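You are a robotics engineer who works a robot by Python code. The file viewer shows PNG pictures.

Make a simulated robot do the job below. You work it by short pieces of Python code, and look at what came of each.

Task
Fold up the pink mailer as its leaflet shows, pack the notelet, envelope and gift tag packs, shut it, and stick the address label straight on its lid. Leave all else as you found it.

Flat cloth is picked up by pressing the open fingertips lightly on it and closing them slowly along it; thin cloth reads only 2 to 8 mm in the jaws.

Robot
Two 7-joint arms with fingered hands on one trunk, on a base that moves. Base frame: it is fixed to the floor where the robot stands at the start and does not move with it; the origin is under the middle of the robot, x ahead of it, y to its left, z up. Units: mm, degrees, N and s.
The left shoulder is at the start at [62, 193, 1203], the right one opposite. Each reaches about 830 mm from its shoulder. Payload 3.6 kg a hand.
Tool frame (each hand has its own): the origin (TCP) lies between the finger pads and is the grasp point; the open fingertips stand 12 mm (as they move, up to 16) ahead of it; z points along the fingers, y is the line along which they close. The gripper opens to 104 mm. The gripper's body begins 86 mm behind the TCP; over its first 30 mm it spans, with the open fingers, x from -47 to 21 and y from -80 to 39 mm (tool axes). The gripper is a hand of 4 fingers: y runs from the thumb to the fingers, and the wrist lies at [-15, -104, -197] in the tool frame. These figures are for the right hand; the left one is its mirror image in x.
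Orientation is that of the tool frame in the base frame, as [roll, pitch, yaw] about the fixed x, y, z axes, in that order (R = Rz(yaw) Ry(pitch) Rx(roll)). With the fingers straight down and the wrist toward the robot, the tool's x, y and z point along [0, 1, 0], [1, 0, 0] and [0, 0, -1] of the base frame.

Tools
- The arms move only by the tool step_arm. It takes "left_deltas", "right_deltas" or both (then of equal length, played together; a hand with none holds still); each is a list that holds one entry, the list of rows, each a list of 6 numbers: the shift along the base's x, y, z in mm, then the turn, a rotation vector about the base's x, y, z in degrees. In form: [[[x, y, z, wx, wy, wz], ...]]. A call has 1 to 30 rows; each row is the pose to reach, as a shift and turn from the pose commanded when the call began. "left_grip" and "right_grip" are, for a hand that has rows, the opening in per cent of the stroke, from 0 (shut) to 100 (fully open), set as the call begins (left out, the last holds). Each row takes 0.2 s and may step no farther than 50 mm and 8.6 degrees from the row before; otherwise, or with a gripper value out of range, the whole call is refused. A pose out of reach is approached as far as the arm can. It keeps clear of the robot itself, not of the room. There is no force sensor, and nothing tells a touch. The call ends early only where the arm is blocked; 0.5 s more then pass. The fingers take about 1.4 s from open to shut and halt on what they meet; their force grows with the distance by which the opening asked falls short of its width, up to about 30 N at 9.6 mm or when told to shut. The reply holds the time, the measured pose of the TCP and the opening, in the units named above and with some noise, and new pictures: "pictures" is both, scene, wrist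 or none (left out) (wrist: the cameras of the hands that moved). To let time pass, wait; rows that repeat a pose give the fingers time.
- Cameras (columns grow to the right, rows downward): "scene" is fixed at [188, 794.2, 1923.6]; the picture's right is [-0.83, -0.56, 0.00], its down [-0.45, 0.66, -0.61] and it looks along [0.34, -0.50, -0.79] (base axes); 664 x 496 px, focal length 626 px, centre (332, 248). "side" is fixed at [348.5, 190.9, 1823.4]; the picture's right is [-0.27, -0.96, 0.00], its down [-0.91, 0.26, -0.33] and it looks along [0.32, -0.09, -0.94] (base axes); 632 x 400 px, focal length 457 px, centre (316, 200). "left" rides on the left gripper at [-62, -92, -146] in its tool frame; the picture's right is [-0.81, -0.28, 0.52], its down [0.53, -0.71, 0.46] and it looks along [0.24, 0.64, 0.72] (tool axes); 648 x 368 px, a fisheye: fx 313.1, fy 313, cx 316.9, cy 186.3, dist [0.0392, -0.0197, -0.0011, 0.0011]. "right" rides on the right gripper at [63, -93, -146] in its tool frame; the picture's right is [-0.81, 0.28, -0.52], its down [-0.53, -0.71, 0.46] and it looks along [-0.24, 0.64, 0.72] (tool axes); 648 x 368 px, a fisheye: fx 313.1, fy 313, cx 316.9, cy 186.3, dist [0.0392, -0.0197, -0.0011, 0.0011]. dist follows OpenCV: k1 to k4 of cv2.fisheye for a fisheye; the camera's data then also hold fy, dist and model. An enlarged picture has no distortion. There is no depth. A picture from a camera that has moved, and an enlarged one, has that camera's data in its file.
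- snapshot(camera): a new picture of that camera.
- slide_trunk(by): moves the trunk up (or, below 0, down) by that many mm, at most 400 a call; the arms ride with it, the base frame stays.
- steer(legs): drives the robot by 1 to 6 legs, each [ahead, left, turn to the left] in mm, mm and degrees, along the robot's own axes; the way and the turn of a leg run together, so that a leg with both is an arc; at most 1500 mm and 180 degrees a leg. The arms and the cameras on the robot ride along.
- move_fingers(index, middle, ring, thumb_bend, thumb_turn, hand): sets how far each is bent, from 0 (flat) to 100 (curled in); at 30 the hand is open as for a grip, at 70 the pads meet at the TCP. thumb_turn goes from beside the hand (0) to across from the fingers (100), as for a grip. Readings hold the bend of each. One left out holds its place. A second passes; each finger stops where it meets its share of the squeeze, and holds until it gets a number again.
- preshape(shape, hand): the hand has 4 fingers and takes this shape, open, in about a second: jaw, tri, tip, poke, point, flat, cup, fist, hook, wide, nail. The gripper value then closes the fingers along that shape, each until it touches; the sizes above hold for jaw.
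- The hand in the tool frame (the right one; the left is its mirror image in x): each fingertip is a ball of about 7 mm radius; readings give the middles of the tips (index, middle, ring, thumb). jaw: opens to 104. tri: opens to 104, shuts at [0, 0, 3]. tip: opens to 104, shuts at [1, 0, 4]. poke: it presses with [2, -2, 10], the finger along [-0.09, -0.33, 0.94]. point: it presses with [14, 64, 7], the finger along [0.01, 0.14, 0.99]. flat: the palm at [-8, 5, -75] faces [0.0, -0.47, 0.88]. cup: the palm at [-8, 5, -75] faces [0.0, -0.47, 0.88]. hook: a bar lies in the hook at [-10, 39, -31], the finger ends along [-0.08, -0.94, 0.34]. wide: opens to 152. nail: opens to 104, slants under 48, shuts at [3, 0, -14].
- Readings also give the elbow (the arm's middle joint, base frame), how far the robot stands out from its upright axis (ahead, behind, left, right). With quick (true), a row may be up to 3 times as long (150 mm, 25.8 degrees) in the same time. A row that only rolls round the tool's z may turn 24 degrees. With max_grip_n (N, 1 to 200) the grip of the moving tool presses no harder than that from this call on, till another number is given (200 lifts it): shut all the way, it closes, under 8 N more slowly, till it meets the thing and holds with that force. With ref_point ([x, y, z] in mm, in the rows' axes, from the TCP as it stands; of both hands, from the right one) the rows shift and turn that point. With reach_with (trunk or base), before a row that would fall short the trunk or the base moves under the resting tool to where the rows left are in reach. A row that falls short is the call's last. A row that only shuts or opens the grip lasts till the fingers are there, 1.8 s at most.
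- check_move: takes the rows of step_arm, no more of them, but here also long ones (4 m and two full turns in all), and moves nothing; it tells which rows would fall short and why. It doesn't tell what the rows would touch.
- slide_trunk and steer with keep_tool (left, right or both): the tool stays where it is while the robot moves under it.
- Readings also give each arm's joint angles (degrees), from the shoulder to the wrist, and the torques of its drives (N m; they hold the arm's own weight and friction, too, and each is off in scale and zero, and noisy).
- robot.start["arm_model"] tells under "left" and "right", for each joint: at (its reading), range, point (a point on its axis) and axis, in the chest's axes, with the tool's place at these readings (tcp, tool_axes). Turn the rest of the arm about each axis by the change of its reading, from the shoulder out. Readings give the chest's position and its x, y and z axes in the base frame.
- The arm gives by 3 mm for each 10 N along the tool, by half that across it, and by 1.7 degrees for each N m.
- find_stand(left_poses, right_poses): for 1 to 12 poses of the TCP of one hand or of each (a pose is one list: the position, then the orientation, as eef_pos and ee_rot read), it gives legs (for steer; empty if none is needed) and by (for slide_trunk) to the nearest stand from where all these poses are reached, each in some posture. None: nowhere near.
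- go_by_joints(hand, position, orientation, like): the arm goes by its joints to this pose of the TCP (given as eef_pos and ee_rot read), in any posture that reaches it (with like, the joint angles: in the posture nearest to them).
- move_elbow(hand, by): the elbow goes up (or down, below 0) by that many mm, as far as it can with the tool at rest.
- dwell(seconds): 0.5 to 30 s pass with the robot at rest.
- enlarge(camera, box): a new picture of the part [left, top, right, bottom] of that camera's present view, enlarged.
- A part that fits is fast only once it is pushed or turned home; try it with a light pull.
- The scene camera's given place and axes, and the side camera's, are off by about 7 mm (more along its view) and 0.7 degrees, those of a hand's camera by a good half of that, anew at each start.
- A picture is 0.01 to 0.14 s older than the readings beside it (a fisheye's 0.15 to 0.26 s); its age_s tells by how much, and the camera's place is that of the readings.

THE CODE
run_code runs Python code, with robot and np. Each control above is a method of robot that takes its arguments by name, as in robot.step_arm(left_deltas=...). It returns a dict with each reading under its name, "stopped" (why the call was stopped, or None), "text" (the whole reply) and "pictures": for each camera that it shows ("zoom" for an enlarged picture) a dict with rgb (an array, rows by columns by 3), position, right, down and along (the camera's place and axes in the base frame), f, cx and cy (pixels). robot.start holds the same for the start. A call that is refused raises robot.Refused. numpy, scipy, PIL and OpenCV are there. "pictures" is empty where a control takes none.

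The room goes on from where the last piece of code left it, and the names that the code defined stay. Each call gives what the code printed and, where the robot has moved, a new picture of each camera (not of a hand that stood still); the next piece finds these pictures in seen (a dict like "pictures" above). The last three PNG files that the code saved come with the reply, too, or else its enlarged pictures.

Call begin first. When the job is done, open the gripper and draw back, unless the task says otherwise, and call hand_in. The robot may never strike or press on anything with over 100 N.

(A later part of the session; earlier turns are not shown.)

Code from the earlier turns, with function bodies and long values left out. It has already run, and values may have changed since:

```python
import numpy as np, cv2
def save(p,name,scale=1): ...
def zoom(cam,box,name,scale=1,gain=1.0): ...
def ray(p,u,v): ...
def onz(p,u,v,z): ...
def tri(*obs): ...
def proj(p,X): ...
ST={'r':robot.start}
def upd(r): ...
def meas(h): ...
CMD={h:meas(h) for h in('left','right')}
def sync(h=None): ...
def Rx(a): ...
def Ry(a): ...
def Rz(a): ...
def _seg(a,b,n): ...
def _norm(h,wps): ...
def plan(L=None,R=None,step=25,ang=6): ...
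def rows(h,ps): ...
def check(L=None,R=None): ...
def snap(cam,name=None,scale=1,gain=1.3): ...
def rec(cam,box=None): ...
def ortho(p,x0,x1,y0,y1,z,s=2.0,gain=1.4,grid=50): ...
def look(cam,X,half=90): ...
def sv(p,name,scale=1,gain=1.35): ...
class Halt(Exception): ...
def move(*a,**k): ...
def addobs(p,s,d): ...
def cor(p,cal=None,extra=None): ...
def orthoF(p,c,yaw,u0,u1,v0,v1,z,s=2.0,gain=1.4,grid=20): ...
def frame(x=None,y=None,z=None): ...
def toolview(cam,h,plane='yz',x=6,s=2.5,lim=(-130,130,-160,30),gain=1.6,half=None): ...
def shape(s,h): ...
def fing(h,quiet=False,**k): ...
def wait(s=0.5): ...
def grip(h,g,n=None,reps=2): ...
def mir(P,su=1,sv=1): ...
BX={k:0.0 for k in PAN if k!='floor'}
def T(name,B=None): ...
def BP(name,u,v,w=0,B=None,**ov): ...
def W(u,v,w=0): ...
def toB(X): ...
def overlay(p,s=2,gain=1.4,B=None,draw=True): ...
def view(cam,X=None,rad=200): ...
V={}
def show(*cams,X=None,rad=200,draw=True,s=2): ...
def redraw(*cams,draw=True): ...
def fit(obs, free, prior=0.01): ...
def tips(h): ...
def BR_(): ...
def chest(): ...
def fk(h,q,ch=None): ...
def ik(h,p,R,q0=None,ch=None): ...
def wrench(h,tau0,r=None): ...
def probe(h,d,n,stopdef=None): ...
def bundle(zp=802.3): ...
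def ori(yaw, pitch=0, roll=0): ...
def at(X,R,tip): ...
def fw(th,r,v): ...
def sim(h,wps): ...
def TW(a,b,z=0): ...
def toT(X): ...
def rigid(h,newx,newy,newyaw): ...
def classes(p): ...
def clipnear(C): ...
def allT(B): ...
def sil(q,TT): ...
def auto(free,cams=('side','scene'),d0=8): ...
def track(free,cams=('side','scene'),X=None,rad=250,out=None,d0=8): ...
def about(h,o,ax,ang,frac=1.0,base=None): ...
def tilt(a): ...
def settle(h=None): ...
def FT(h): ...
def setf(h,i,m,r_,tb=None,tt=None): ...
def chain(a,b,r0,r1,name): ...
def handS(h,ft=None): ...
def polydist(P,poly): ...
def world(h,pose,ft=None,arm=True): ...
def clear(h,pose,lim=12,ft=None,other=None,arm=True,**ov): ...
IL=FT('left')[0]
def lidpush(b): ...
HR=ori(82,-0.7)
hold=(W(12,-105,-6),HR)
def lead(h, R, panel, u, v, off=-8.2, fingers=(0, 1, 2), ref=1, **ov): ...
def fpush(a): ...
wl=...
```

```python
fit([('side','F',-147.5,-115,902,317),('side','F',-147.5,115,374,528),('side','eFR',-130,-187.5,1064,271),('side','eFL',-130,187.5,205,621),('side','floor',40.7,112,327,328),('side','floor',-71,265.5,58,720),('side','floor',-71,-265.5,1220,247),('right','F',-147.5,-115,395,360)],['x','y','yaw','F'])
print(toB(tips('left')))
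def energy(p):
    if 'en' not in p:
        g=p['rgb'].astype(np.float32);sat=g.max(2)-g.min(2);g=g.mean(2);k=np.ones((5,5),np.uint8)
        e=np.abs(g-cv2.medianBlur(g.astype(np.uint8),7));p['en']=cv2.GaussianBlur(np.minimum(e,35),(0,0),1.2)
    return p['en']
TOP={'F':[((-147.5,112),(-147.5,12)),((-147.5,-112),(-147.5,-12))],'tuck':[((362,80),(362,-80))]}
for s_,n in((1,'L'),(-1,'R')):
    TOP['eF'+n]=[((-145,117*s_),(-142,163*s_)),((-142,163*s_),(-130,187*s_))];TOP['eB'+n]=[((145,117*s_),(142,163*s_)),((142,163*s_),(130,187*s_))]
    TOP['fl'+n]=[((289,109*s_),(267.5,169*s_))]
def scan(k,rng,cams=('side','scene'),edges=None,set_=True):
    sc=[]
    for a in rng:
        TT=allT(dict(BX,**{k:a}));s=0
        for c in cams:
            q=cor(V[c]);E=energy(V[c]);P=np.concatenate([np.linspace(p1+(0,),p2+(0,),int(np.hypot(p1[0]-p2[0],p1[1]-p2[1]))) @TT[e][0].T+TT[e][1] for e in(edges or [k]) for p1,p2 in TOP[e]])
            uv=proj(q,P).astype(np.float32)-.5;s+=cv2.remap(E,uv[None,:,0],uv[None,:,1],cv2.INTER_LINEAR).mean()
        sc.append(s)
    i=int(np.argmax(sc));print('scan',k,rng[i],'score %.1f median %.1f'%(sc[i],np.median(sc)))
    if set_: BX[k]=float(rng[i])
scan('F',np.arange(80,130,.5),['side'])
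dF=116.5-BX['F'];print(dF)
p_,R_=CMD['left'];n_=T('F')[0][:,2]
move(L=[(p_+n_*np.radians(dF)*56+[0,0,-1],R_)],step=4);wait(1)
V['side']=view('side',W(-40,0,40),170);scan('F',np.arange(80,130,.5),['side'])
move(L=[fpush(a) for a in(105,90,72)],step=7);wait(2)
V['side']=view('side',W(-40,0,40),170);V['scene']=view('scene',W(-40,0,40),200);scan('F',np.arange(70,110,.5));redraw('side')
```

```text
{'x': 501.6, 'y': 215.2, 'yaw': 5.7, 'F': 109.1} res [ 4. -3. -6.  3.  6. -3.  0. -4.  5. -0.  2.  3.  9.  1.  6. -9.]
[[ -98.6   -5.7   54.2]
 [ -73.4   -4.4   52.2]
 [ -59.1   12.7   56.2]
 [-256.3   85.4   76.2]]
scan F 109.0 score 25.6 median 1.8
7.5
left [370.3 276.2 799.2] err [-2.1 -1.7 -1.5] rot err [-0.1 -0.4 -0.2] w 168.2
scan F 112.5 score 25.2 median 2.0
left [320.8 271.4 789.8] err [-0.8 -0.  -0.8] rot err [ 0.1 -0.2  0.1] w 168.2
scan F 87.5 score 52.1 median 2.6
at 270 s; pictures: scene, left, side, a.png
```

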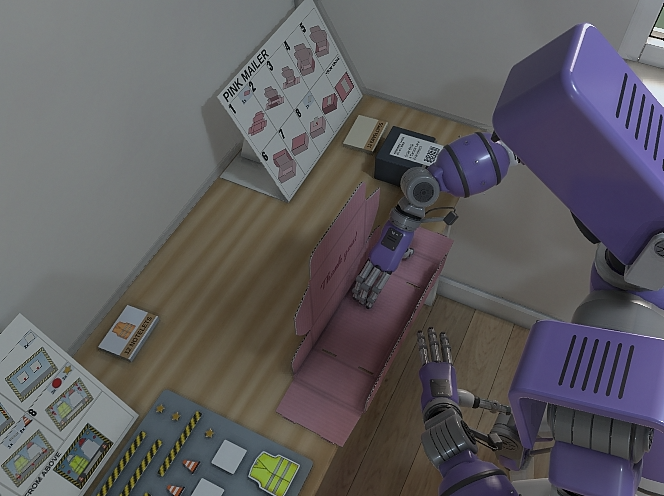

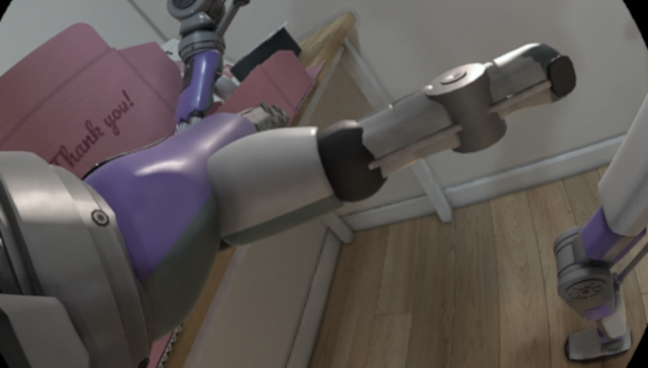

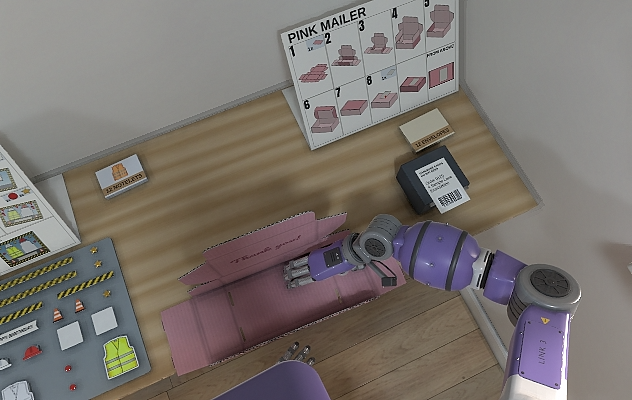

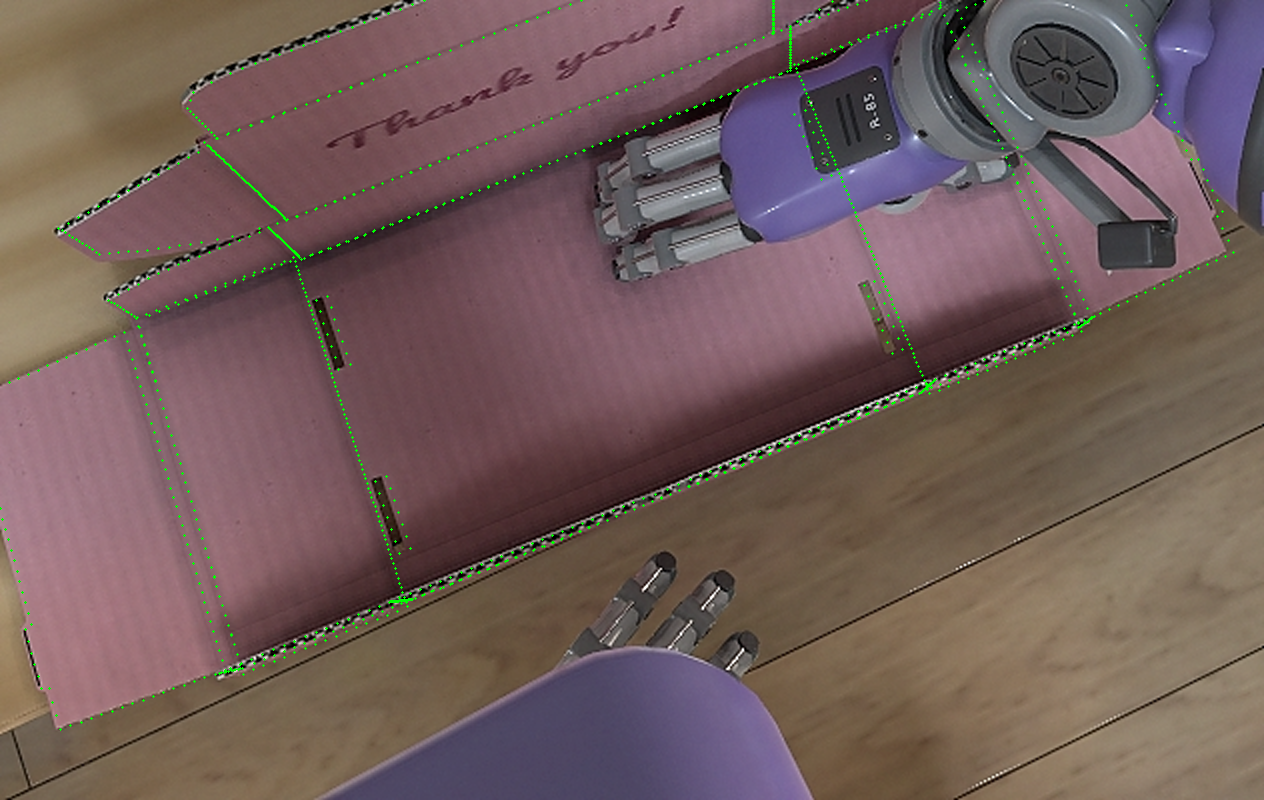

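```python
move(L=[at(W(-190,200,70),ori(-66,-15),IL)],step=25)
setf('left',0,100,100,0,0)
IL=FT('left')[0]
def earpose(h,e,a,yaw,pitch=-10,r=50,w=42):
    su=-1 if e[1]=='F' else 1;sv=1 if e[2]=='L' else -1
    return at(BP(e,su*(76+w),sv*(115+r),-8.2,**{e:a}),ori(yaw,pitch),FT(h)[0])
for a in(-12,0,30,60,90,120): print(a,end=' ');clear('left',earpose('left','eFL',a,-58-a*0.15),12,other=CMD['right'],eFL=max(a,0))
for a in(-15,0,30,60,90,120): print(a,end=' ');clear('left',earpose('left','eBL',a,-85),12,other=CMD['right'],eBL=max(a,0),eFL=92)
```

```text
left [259.  474.7 821.1] err [-1.2 -1.5 -1.4] rot err [-0.2 -0.4  0.3] w 168.2
left [1.0, 100.0, 100.0, 0.0, 5.0] [[-11.8, 96.2, -24.7], [9.1, -6.9, -58.2], [25.1, -10.3, -61.6], [-107.3, -45.8, -90.7]]
-12 eFL:index3 10
0 eFL:index3 -0 | eFL:index2 6
30 IK 10 eFL:index3 0 | eFL:index2 10
60 IK 11 eFL:index3 -0
90 IK 12 eFL:index3 -0
120 IK 13 eFL:index3 0 | eFL:index2 10
-15 IK 45 eBL:index2 11
0 IK 41 eBL:index2 -1 | eBL:index3 -1 | eBL:index1 7
30 IK 33 eBL:index3 0 | eBL:index2 6
60 IK 27 eBL:index3 -0 | eBL:index2 10
90 IK 24 eBL:index3 -0
120 IK 25 eBL:index3 0 | eBL:index2 11
at 278 s; pictures: scene, left, side
```

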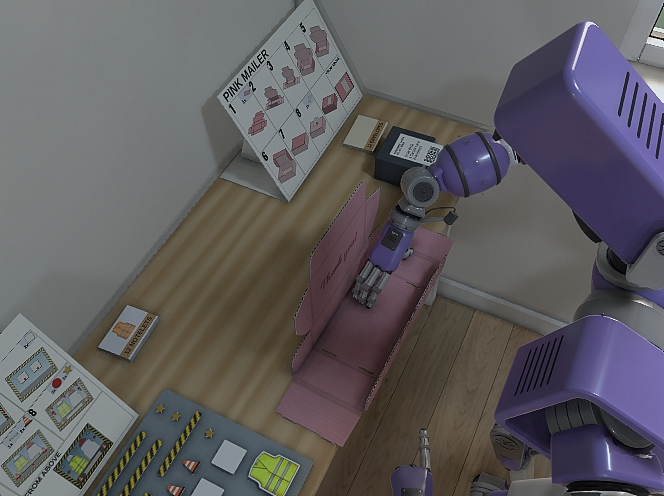

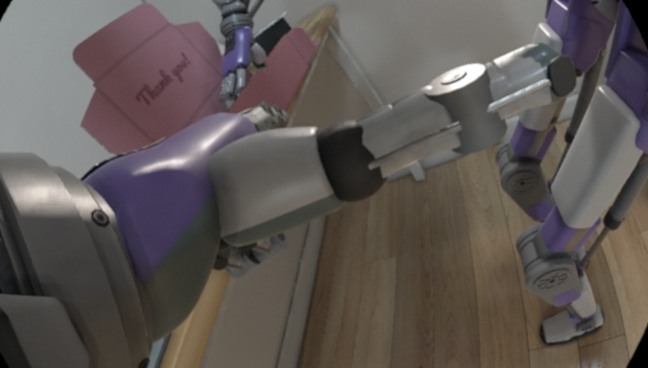

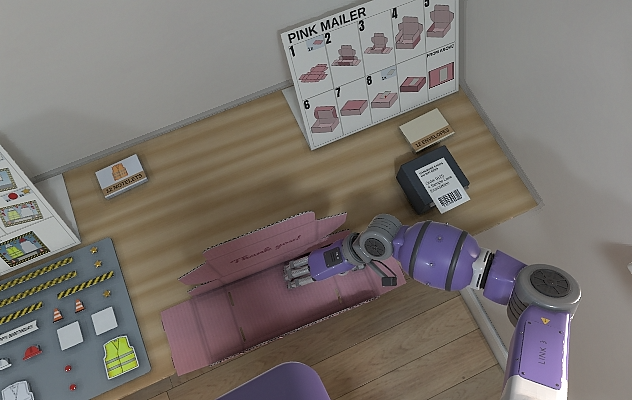

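```python
print(ST['r']['left_joint angles'],ST['r']['left_elbow'],ST['r']['chest position'])
wF=[earpose('left','eFL',a,-58-a*0.15) for a in(-25,-10,0,15,30,45,60,75,90,105,120)]
r=robot.check_move(left_deltas=[rows('left',wF)]);print(r['text'])
for q0 in([43,86,-55,104,149,-43,-102],[0,30,-20,120,60,-50,-50]):
    for w in(wF[2],wF[-1],earpose('left','eBL',-15,-85),earpose('left','eBL',120,-85)):
        q,e=ik('left',*w,q0);print(q.round(),round(e,1),fk('left',q)[2][3])
```

```text
[-44.6, 70.1, 16.7, 122.4, 123.8, -29.2, -96.7] [-14.8, 681.6, 1166.2] [107.1, 206.2, 1237.5]
every row is in reach
left fingertips at the last pose, as now bent (base frame): [[462.0, 308.0, 843.0], [445.0, 416.0, 859.0], [459.0, 425.0, 862.0], [321.0, 418.0, 883.0]]
[ 35.  79. -62. 120.  89. -13. -45.] 0.0 [  91.8  702.4 1150. ]
[ 59.  60. -70. 103. 102. -37. -62.] 0.0 [ 181.   669.2 1092.6]
[ 79.  37. -74.  48. 124. -67. -98.] 0.0 [ 300.5  595.3 1090.1]
[ 71.  47. -74.  80. 115. -51. -80.] 0.0 [ 250.9  632.6 1085. ]
[ -4.  44.   2. 120.  76. -54. -54.] 0.0 [  -3.   604.2 1015.9]
[ 27.  36. -17. 103.  77. -70. -62.] 0.0 [125.2 583.1 977.3]
[ 62.  24. -18.  48.  77. -87. -94.] 0.0 [ 290.1  544.3 1027.6]
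[ 45.  28. -21.  80.  78. -81. -76.] 0.0 [215.9 553.8 983.3]
at 278 s; pictures: scene, side
```

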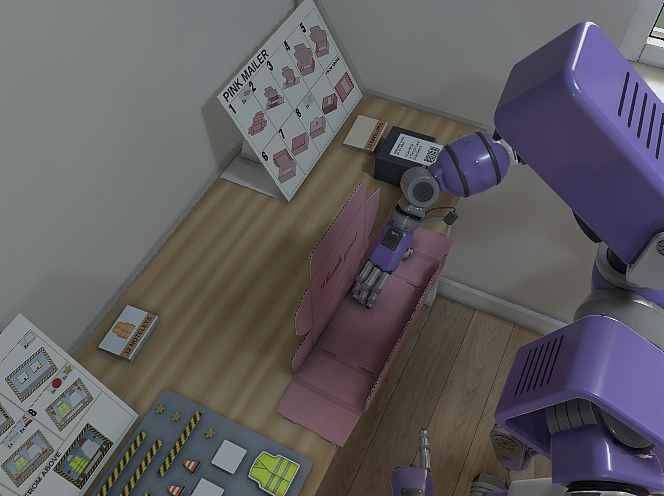

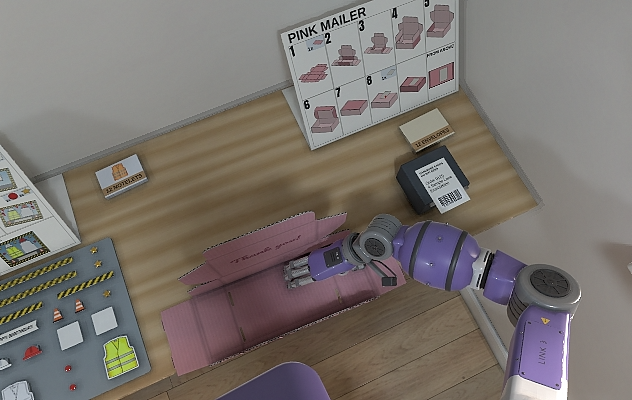

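```python
_ik=ik
def ik(h,p,R,q0=None,ch=None):
    q,e=_ik(h,p,R,q0,ch)
    if e>0.5:
        for s in([30,40,-30,100,70,-60,-60],[40,50,-60,110,0,-50,50]):
            q2,e2=_ik(h,p,R,s,ch)
            if e2<e: q,e=q2,e2
    return q,e
move(L=wF[:1],step=20);move(L=wF[1:],step=7);wait(0.5)
V['side']=view('side',W(0,80,40),140);V['scene']=view('scene',W(0,80,40),160);scan('eFL',np.arange(80,135,1.));save(overlay(V['side']),'c.png')
move(L=[earpose('left','eFL',a,-76) for a in(105,90,70,50)],step=8);wait(1)
V['side']=view('side',W(0,80,40),140);V['scene']=view('scene',W(0,80,40),160);scan('eFL',np.arange(60,135,1.));redraw('side')
```

```text
left [329.9 435.3 800.5] err [ 0.8 -1.1 -0.7] rot err [-0.2 -0.3  0.1] w 168.2
left [442.2 396.6 801.6] err [-0.  -1.4 -2.9] rot err [-0.2 -0.3  0.1] w 168.5
scan eFL 134.0 score 13.5 median 4.6
left [426.9 453.9 801.3] err [ 0.4 -2.  -0.3] rot err [-0.1 -0.5  0.2] w 168.9
scan eFL 81.0 score 18.9 median 2.9
at 290 s; pictures: scene, left, side, c.png, a.png
```

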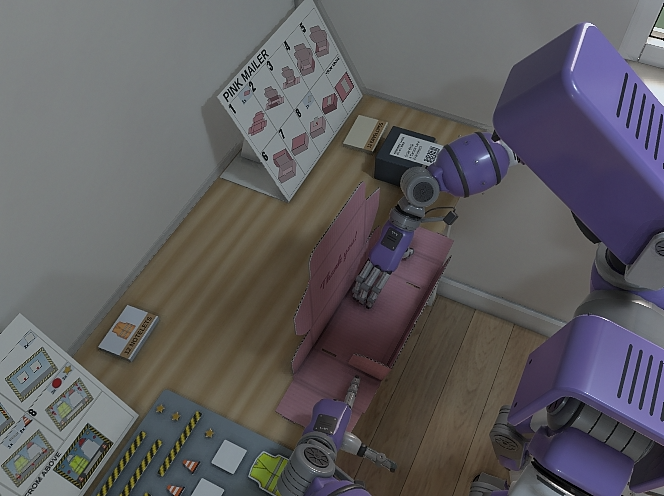

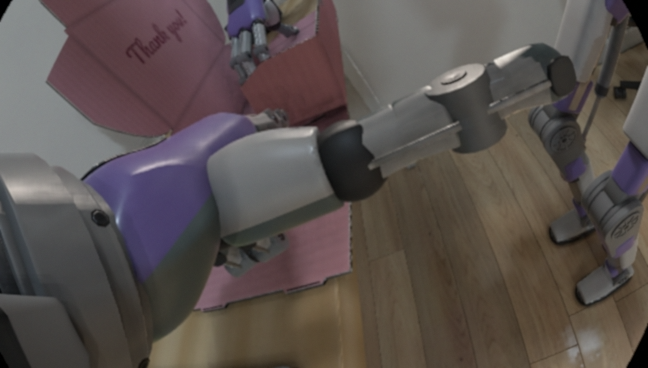

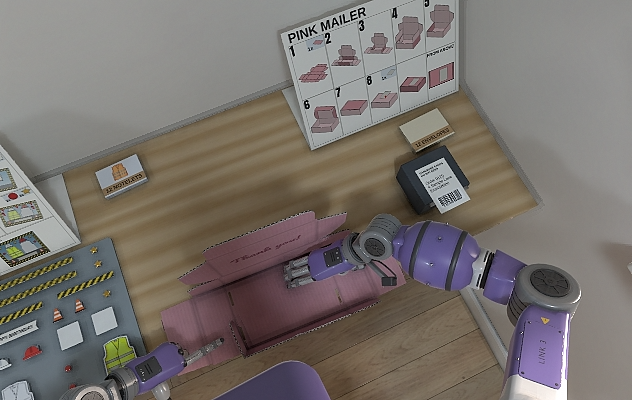

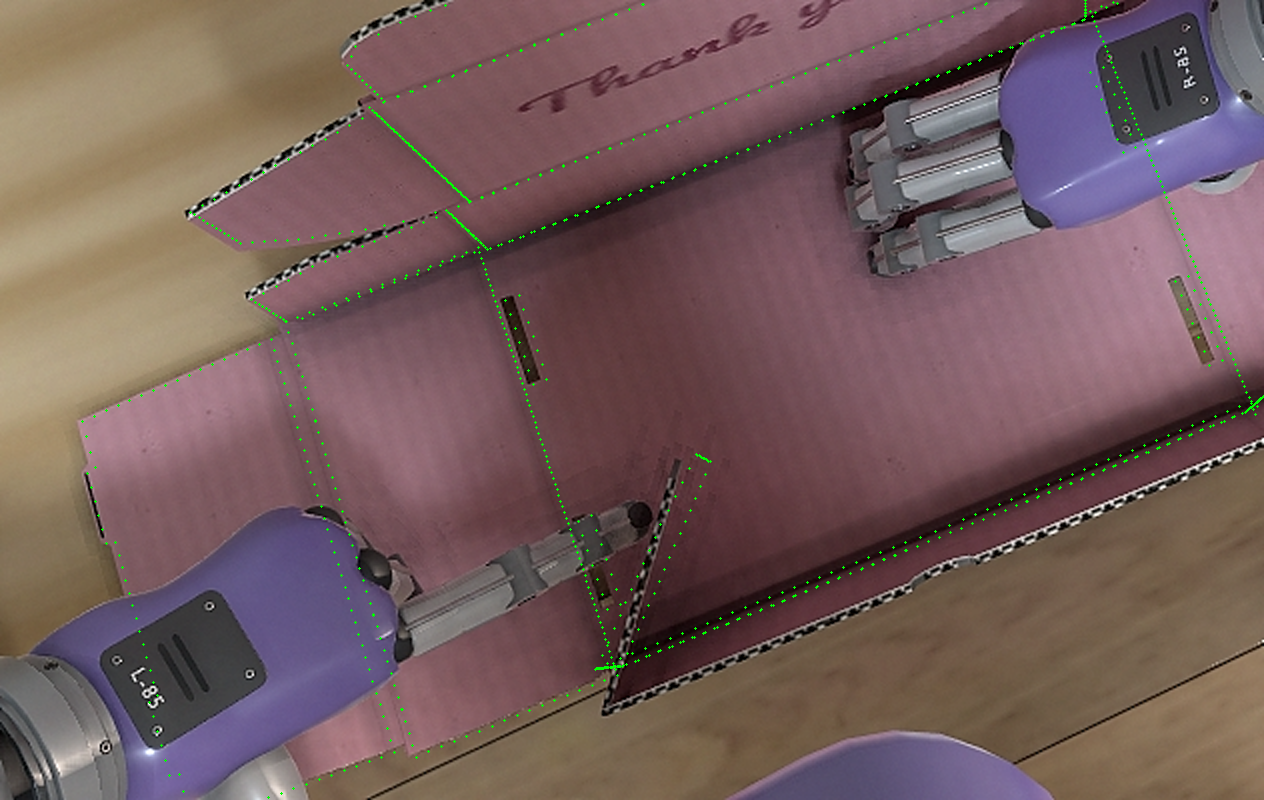

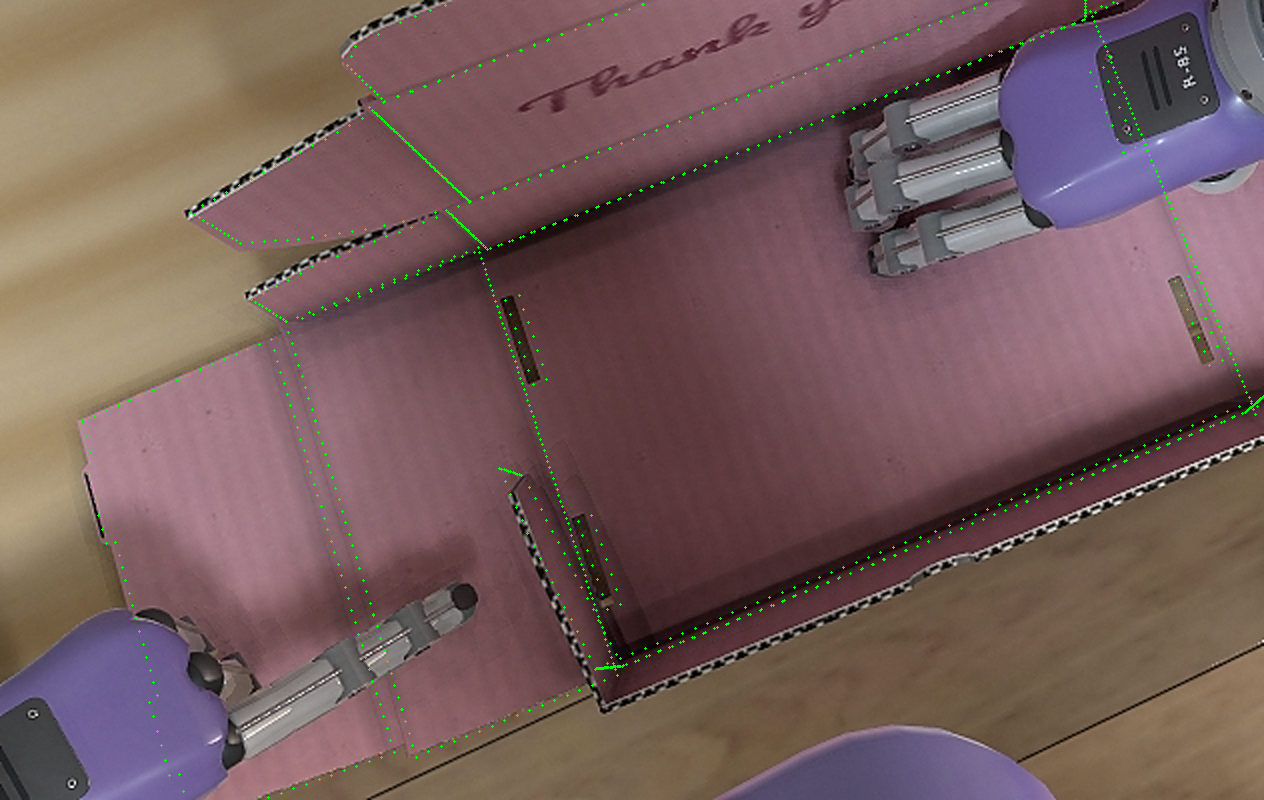

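```python
BX.update(x=501.0,y=216.0,yaw=5.9)
for i in range(3):
    V['side']=view('side',W(0,0,40),160);V['scene']=view('scene',W(0,0,60),220)
    scan('F',np.arange(60,100,.5),['side']);scan('eFL',np.arange(60,135,.5));scan('B',np.arange(70,100,.25),['side'],edges=['eBL']);scan('lid',np.arange(-10,10,.25),edges=['tuck'])
    if i<2: wait(15)
redraw('side','scene')
```

```text
scan F 78.0 score 26.6 median 1.0
scan eFL 83.5 score 36.4 median 4.5
scan B 86.25 score 20.5 median 1.3
scan lid 4.0 score 40.6 median 0.9
scan F 78.0 score 26.6 median 1.0
scan eFL 83.5 score 36.2 median 4.5
scan B 86.25 score 20.4 median 1.3
scan lid 4.0 score 39.3 median 1.0
scan F 78.0 score 26.6 median 1.0
scan eFL 83.5 score 36.3 median 4.5
scan B 86.25 score 20.4 median 1.3
scan lid 3.75 score 38.7 median 0.9
at 320 s; pictures: scene, side, a.png, b.png
```

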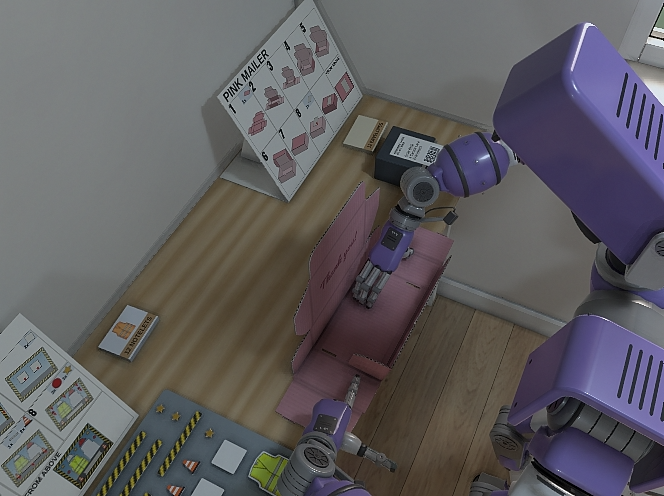

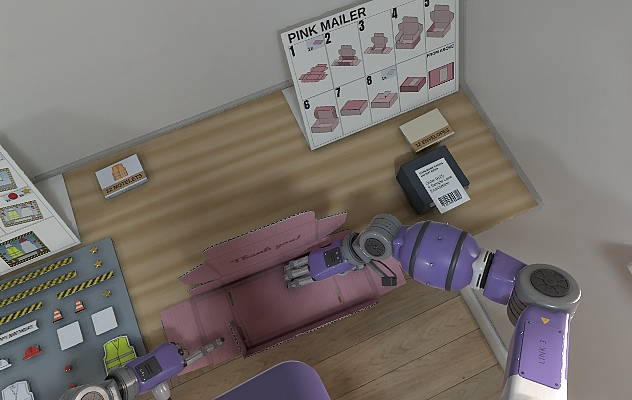

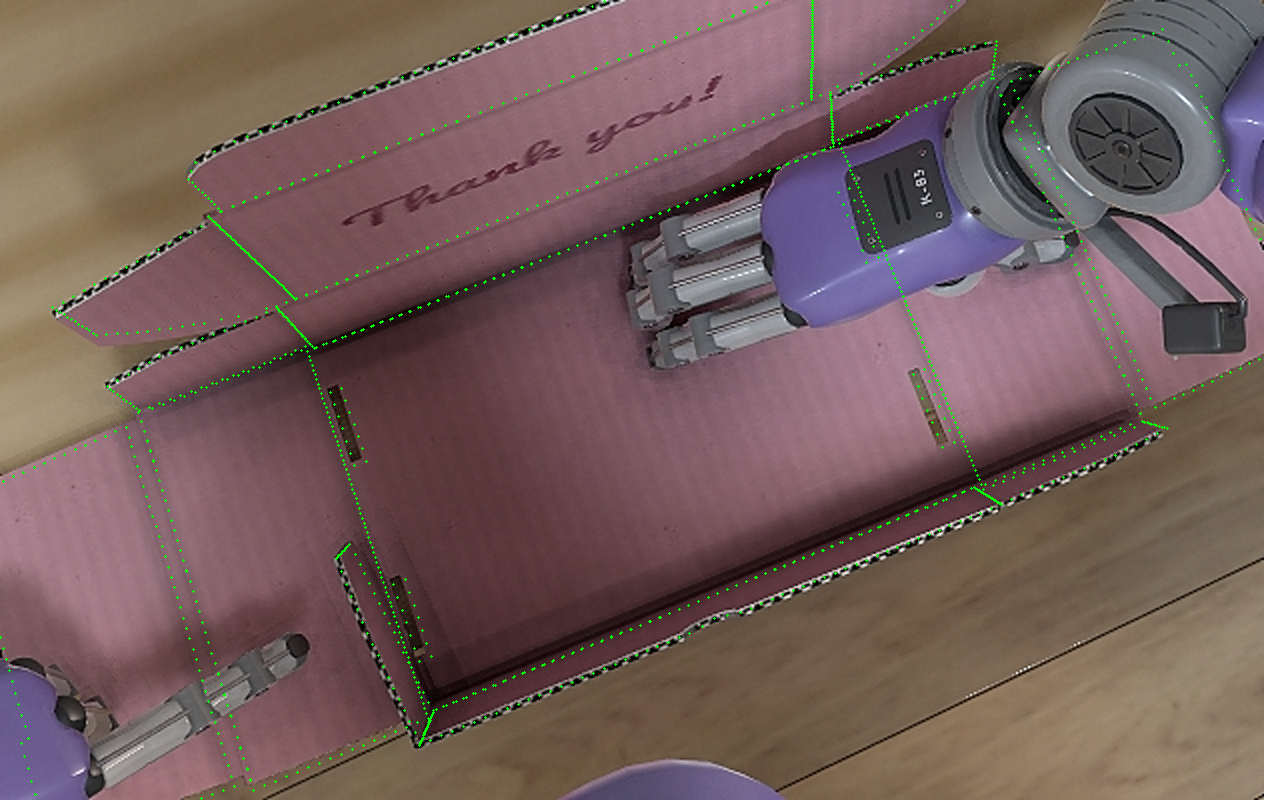

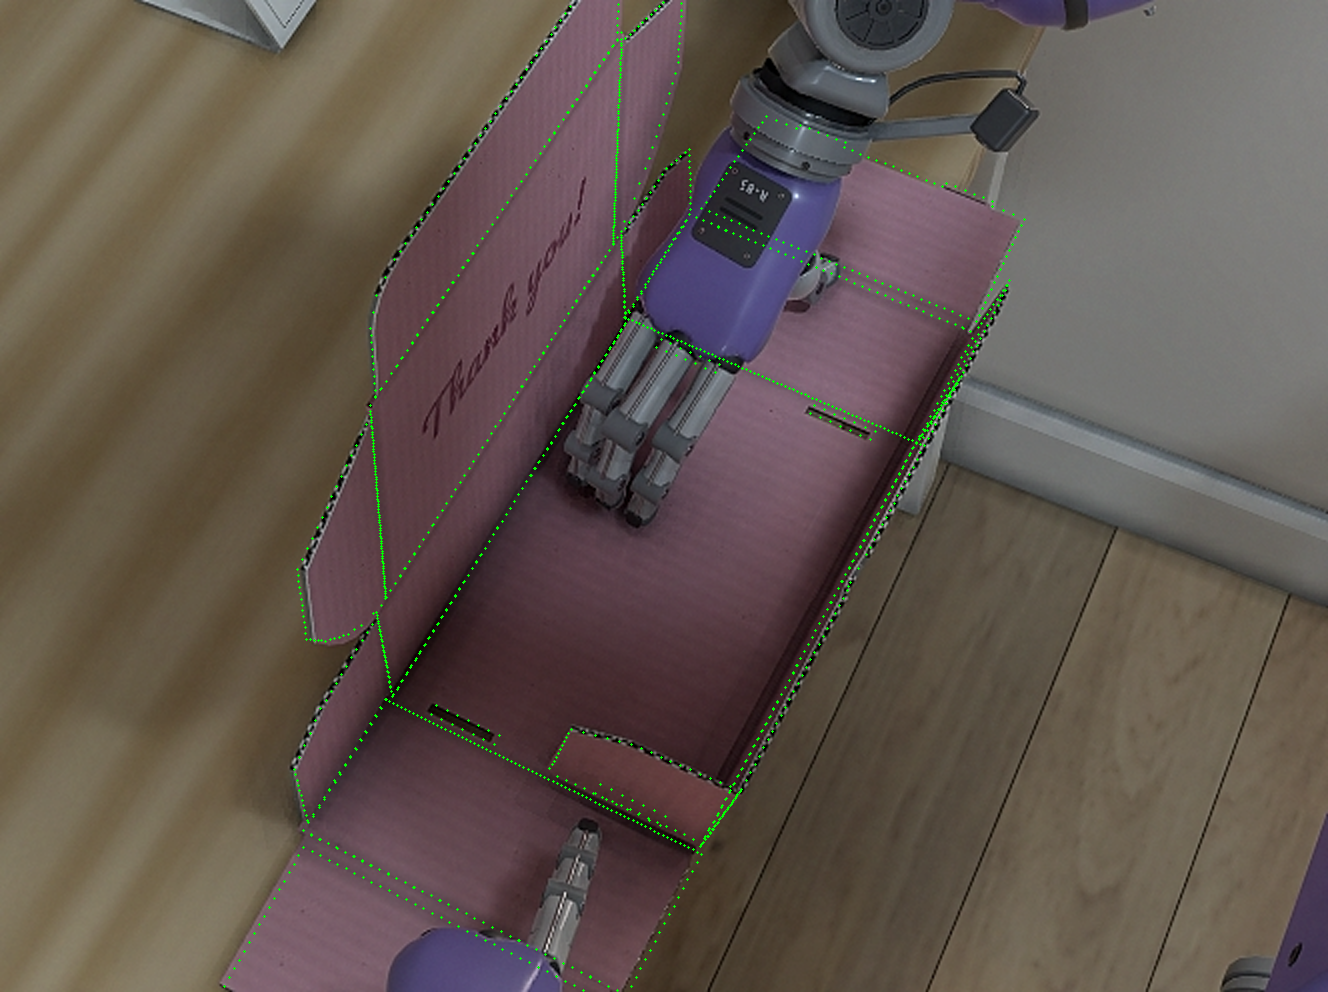

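```python
def measure(keys,X=None,rad=170,cams=('side','scene')):
    for c in cams: V[c]=view(c,W(0,0,40) if X is None else X,rad*(1.25 if c=='scene' else 1))
    for k in keys:
        if k=='F': scan('F',np.arange(60,110,.5),['side'])
        elif k=='B': scan('B',np.arange(70,100,.5),cams,edges=['eBR','eBL'])
        elif k=='lid': scan('lid',np.arange(-20,20,.5),cams,edges=['tuck'])
        else: scan(k,np.arange(55,140,.5),cams)
move(L=[earpose('left','eFL',a,-76) for a in(75,90,105,120,133)],step=7);wait(0.5)
move(L=[earpose('left','eFL',a,-76) for a in(110,90,70,50)],step=8)
Rl=ori(-85,-10)
wB=[at(W(-20,215,50),ori(-80,-10),IL),at(W(100,215,48),Rl,IL)]+[earpose('left','eBL',a,-85) for a in(-20,0,15,30,45,60,75,90,105,120,131)]
for w in wB[:3]+wB[-1:]: clear('left',w,10,other=CMD['right'])
move(L=wB[:3],step=18);move(L=wB[3:],step=7);wait(0.5)
move(L=[earpose('left','eBL',a,-85) for a in(110,90,70,50)],step=8)
BX['eBL']=90
measure(['F','eFL','B','eBL','lid']);redraw('side')
```

```text
left [429.8 389.2 808.3] err [ 0.9  0.7 -0.9] rot err [-0.3 -0.3 -0. ] w 170.2
left [412.6 457.  803.1] err [ 0.4  0.9 -1.3] rot err [-0.1 -0.4 -0.1] w 168.3
free
free
free
eBL:ring1 2 | eBL:ring2 2
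left [582.6 475.4 799.8] err [ 0.  -0.2 -1.6] rot err [-0.2  0.1 -0.1] w 168.3
left [522.4 397.  804.6] err [-0.  -1.2 -1.2] rot err [-0.3 -0.2 -0. ] w 169.0
left [534.7 472.  791.6] err [-1.   0.5 -1.1] rot err [-0.3 -0.1  0.3] w 168.9
scan F 77.5 score 25.6 median 1.1
scan eFL 93.0 score 36.0 median 5.0
scan B 75.5 score 28.4 median 11.9
scan eBL 88.0 score 34.1 median 4.3
scan lid 1.5 score 10.6 median 0.5
at 338 s; pictures: scene, left, side, a.png
```

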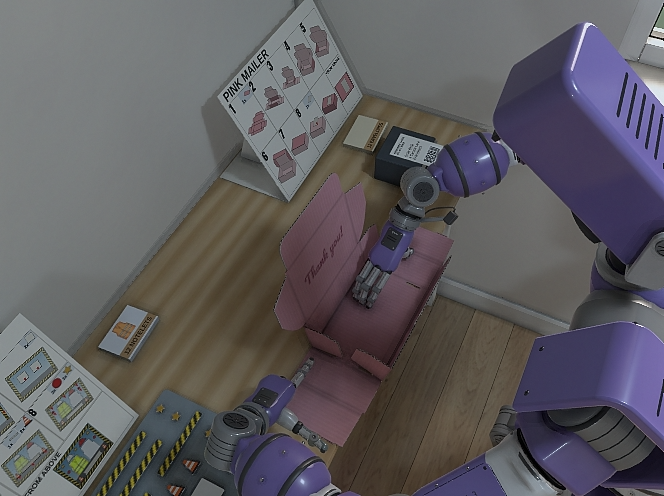

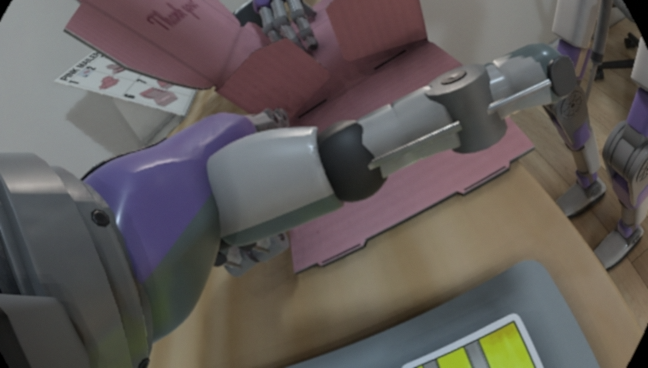

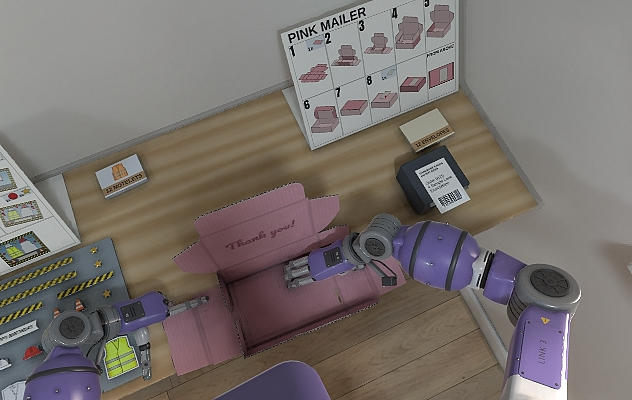

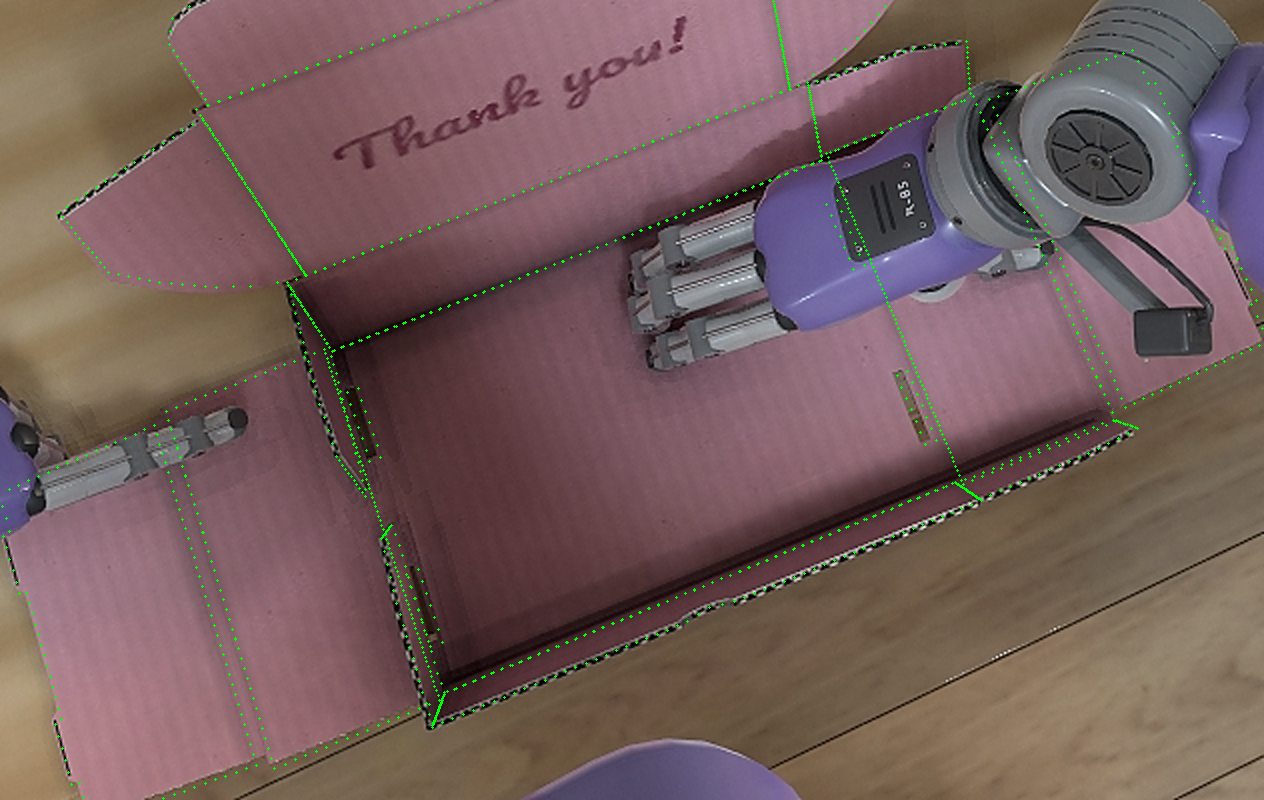

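```python
move(L=[at(W(20,230,140),ori(-80,-5),IL)],R=[(W(5,-110,50),None),(W(-5,-270,130),ori(75,-5))],step=20)
shape('jaw','left');setf('right',0,100,100,0,0);settle('left')
IR=FT('right')[0]
HL=ori(-80,-1.2);holdL=(W(-5,28,10),HL)
clear('left',holdL,20,eFR=133,eBR=133)
move(L=[(W(-5,60,125),HL),(W(-5,28,100),HL),(holdL[0]+[0,0,6],HL)],step=18);move(L=[(holdL[0]-[0,0,10],HL)],step=5);print(toB(tips('left')))
wF=[at(W(-120,-220,110),ori(62,-10),IR)]+[earpose('right','eFR',a,58+a*0.12) for a in(-25,-10,0,15,30,45,60,75,90,105,120,133)]
wB=[at(W(-20,-215,50),ori(72,-8),IR),at(W(105,-212,52),ori(70,-4),IR)]+[earpose('right','eBR',a,72+a*0.06,-4) for a in(-25,0,15,30,45,60,75,90,105,120,134)]
for w in wF[:2]+wF[-1:]+wB[:4]+wB[-1:]: clear('right',w,25,other=CMD['left'])
sim('right',wF[:2]+wF[-1:]+wB[:4]+wB[-1:])
```

```text
left [481.3 539.5 907.4] err [-1.6 -0.7 -1.1] rot err [-0.2 -0.3 -0. ] w 169.3
right [523.9 -53.  931.3] err [ 0.1  0.1 -0.2] rot err [-0.1  0.   0.1] w 150.4
jaw [28.0, 33.0, 36.0, 35.0, 91.0] [[-6.2, 61.0, 2.1], [10.2, 54.8, 3.7], [26.9, 52.4, 2.1], [-10.3, -62.3, 1.6]] 96.3
right [0.0, 100.0, 100.0, 3.0, 0.0] [[12.4, 94.8, -24.0], [-9.8, -6.7, -57.0], [-25.1, -8.6, -63.5], [107.4, -45.3, -88.8]]
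left [30.0, 30.0, 30.0, 34.0, 97.0] [[-6.5, 59.0, 3.2], [11.0, 59.7, 3.6], [27.2, 59.2, -0.2], [0.4, -59.2, 0.7]]
floor:thumb3 -1 | floor:middle3 -0 | floor:index3 -0 | table:thumb3 2 | floor:ring3 3 | floor:index2 14 | floor:middle2 16 | eFL:thumb3 18 | floor:ring2 18
left [494.4 242.4 816. ] err [ 1.3 -0.9 -1.5] rot err [ 0.  -0.1  0. ] w 97.7
left [494.5 242.3 811.6] err [ 1.4 -1.  10.1] rot err [-0.6 -0.8  0.1] w 95.5
[[  0.2 -32.5   8.9]
 [ 16.  -28.2   9.1]
 [ 33.4 -26.6  12.7]
 [-15.   86.8   7.3]]
free
eFR:index3 20 | eFR:index2 24
free
free
dispenser:ring2 7 | eBR:index3 21
dispenser:flange 8 | eBR:index1 8 | eBR:index2 8 | eBR:index3 15
eBR:index2 -8 | eBR:index3 -5 | eBR:index1 5 | dispenser:palm 13
eBR:ring1 11 | eBR:ring2 11 | flR:palm 17 | flR:ring1 19 | eBR:ring3 23 | eBR:middle1 24 | eBR:middle2 24
[  75.  104. -100.  117.  153.  -30. -108.] 0.0 elbow [ 152.1 -294.8 1255.5] wrist [ 344.5 -235.2 1047.6]
[-19.  34.  21. 119.  82. -60. -66.] 0.0 elbow [  34.3 -185.6 1021.9] wrist [ 318.6 -162.7  972.4]
[ 14.  37.   1. 107.  79. -75. -66.] 0.0 elbow [ 172.  -170.5  979.3] wrist [ 453.3 -102.6  987.7]
[ 18.  45.   9.  88.  89. -83. -80.] 0.0 elbow [ 195.1 -201.4 1009. ] wrist [ 483.6 -222.2  995.4]
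[ 50.  38.  -5.  63.  77. -86. -81.] 0.0 elbow [ 316.2 -153.3 1023.7] wrist [ 602.4 -195.3 1012.5]
[ 49.  33.  -8.  66.  73. -82. -77.] 0.0 elbow [ 318.7 -129.1 1007.7] wrist [ 607.7 -139.7  994. ]
[ 46.  35.  -7.  70.  75. -84. -78.] 0.0 elbow [ 305.2 -141.  1006.2] wrist [ 594.5 -150.3  999.1]
[ 41.  33. -10.  86.  74. -85. -70.] 0.0 elbow [ 284.9 -131.9  987.6] wrist [ 568.2  -77.2 1011.6]
at 358 s; pictures: scene, right, left, side
```

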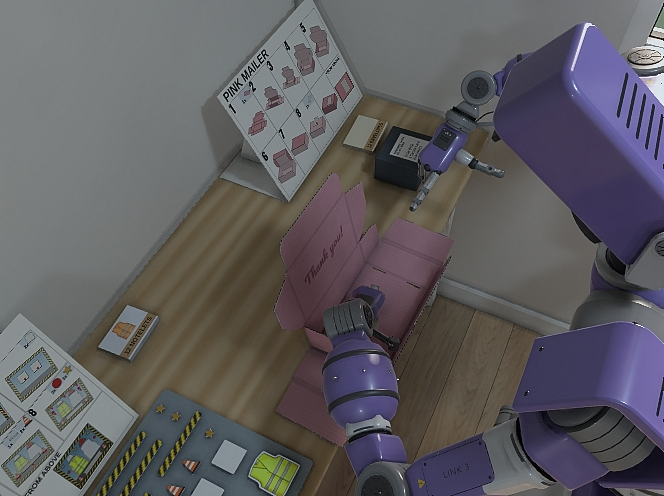

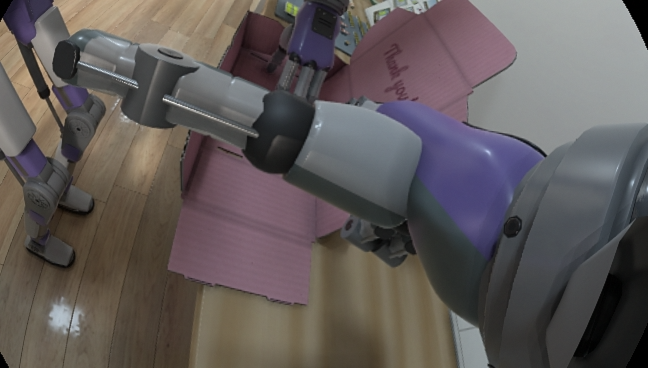

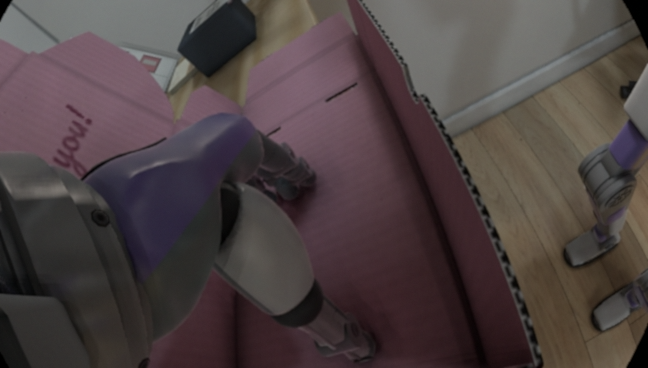

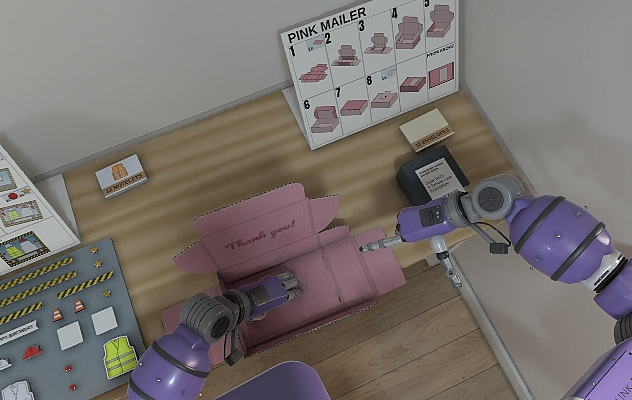

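```python
wF[0]=at(W(-125,-215,95),ori(60,-10),IR)
check(R=wF)
move(R=wF[:2],step=20);move(R=wF[2:],step=7);wait(0.5)
move(R=[earpose('right','eFR',a,74) for a in(110,90,70,50)],step=8);print(ST['r']['right_elbow'])
BX['eFR']=90;measure(['F','eFR'])
D1=view('side',[690,-200,850],130);D2=view('scene',[690,-200,850],150);sv(D1,'a.png',2,1.5);sv(D2,'b.png',2,1.5)
```

```text
every row is in reach
right fingertips at the last pose, as now bent (base frame): [[466.0, 127.0, 851.0], [469.0, 17.0, 866.0], [483.0, 12.0, 871.0], [346.0, -5.0, 891.0]]
right [370.2 -34.9 794.1] err [-2.   0.7 -2.1] rot err [-0.  0. -0.] w 168.2
right [463.1  35.5 811.1] err [ 0.4  0.4 -0.4] rot err [ 0.2  0.1 -0.3] w 173.9
right [460.9 -29.4 813.2] err [-0.9  0.4 -0.8] rot err [ 0.2 -0.  -0.3] w 168.1
[176.4, -239.7, 1049.5]
scan F 78.0 score 25.9 median 1.5
scan eFR 96.5 score 40.1 median 5.4
at 380 s; pictures: scene, right, side, a.png, b.png
```

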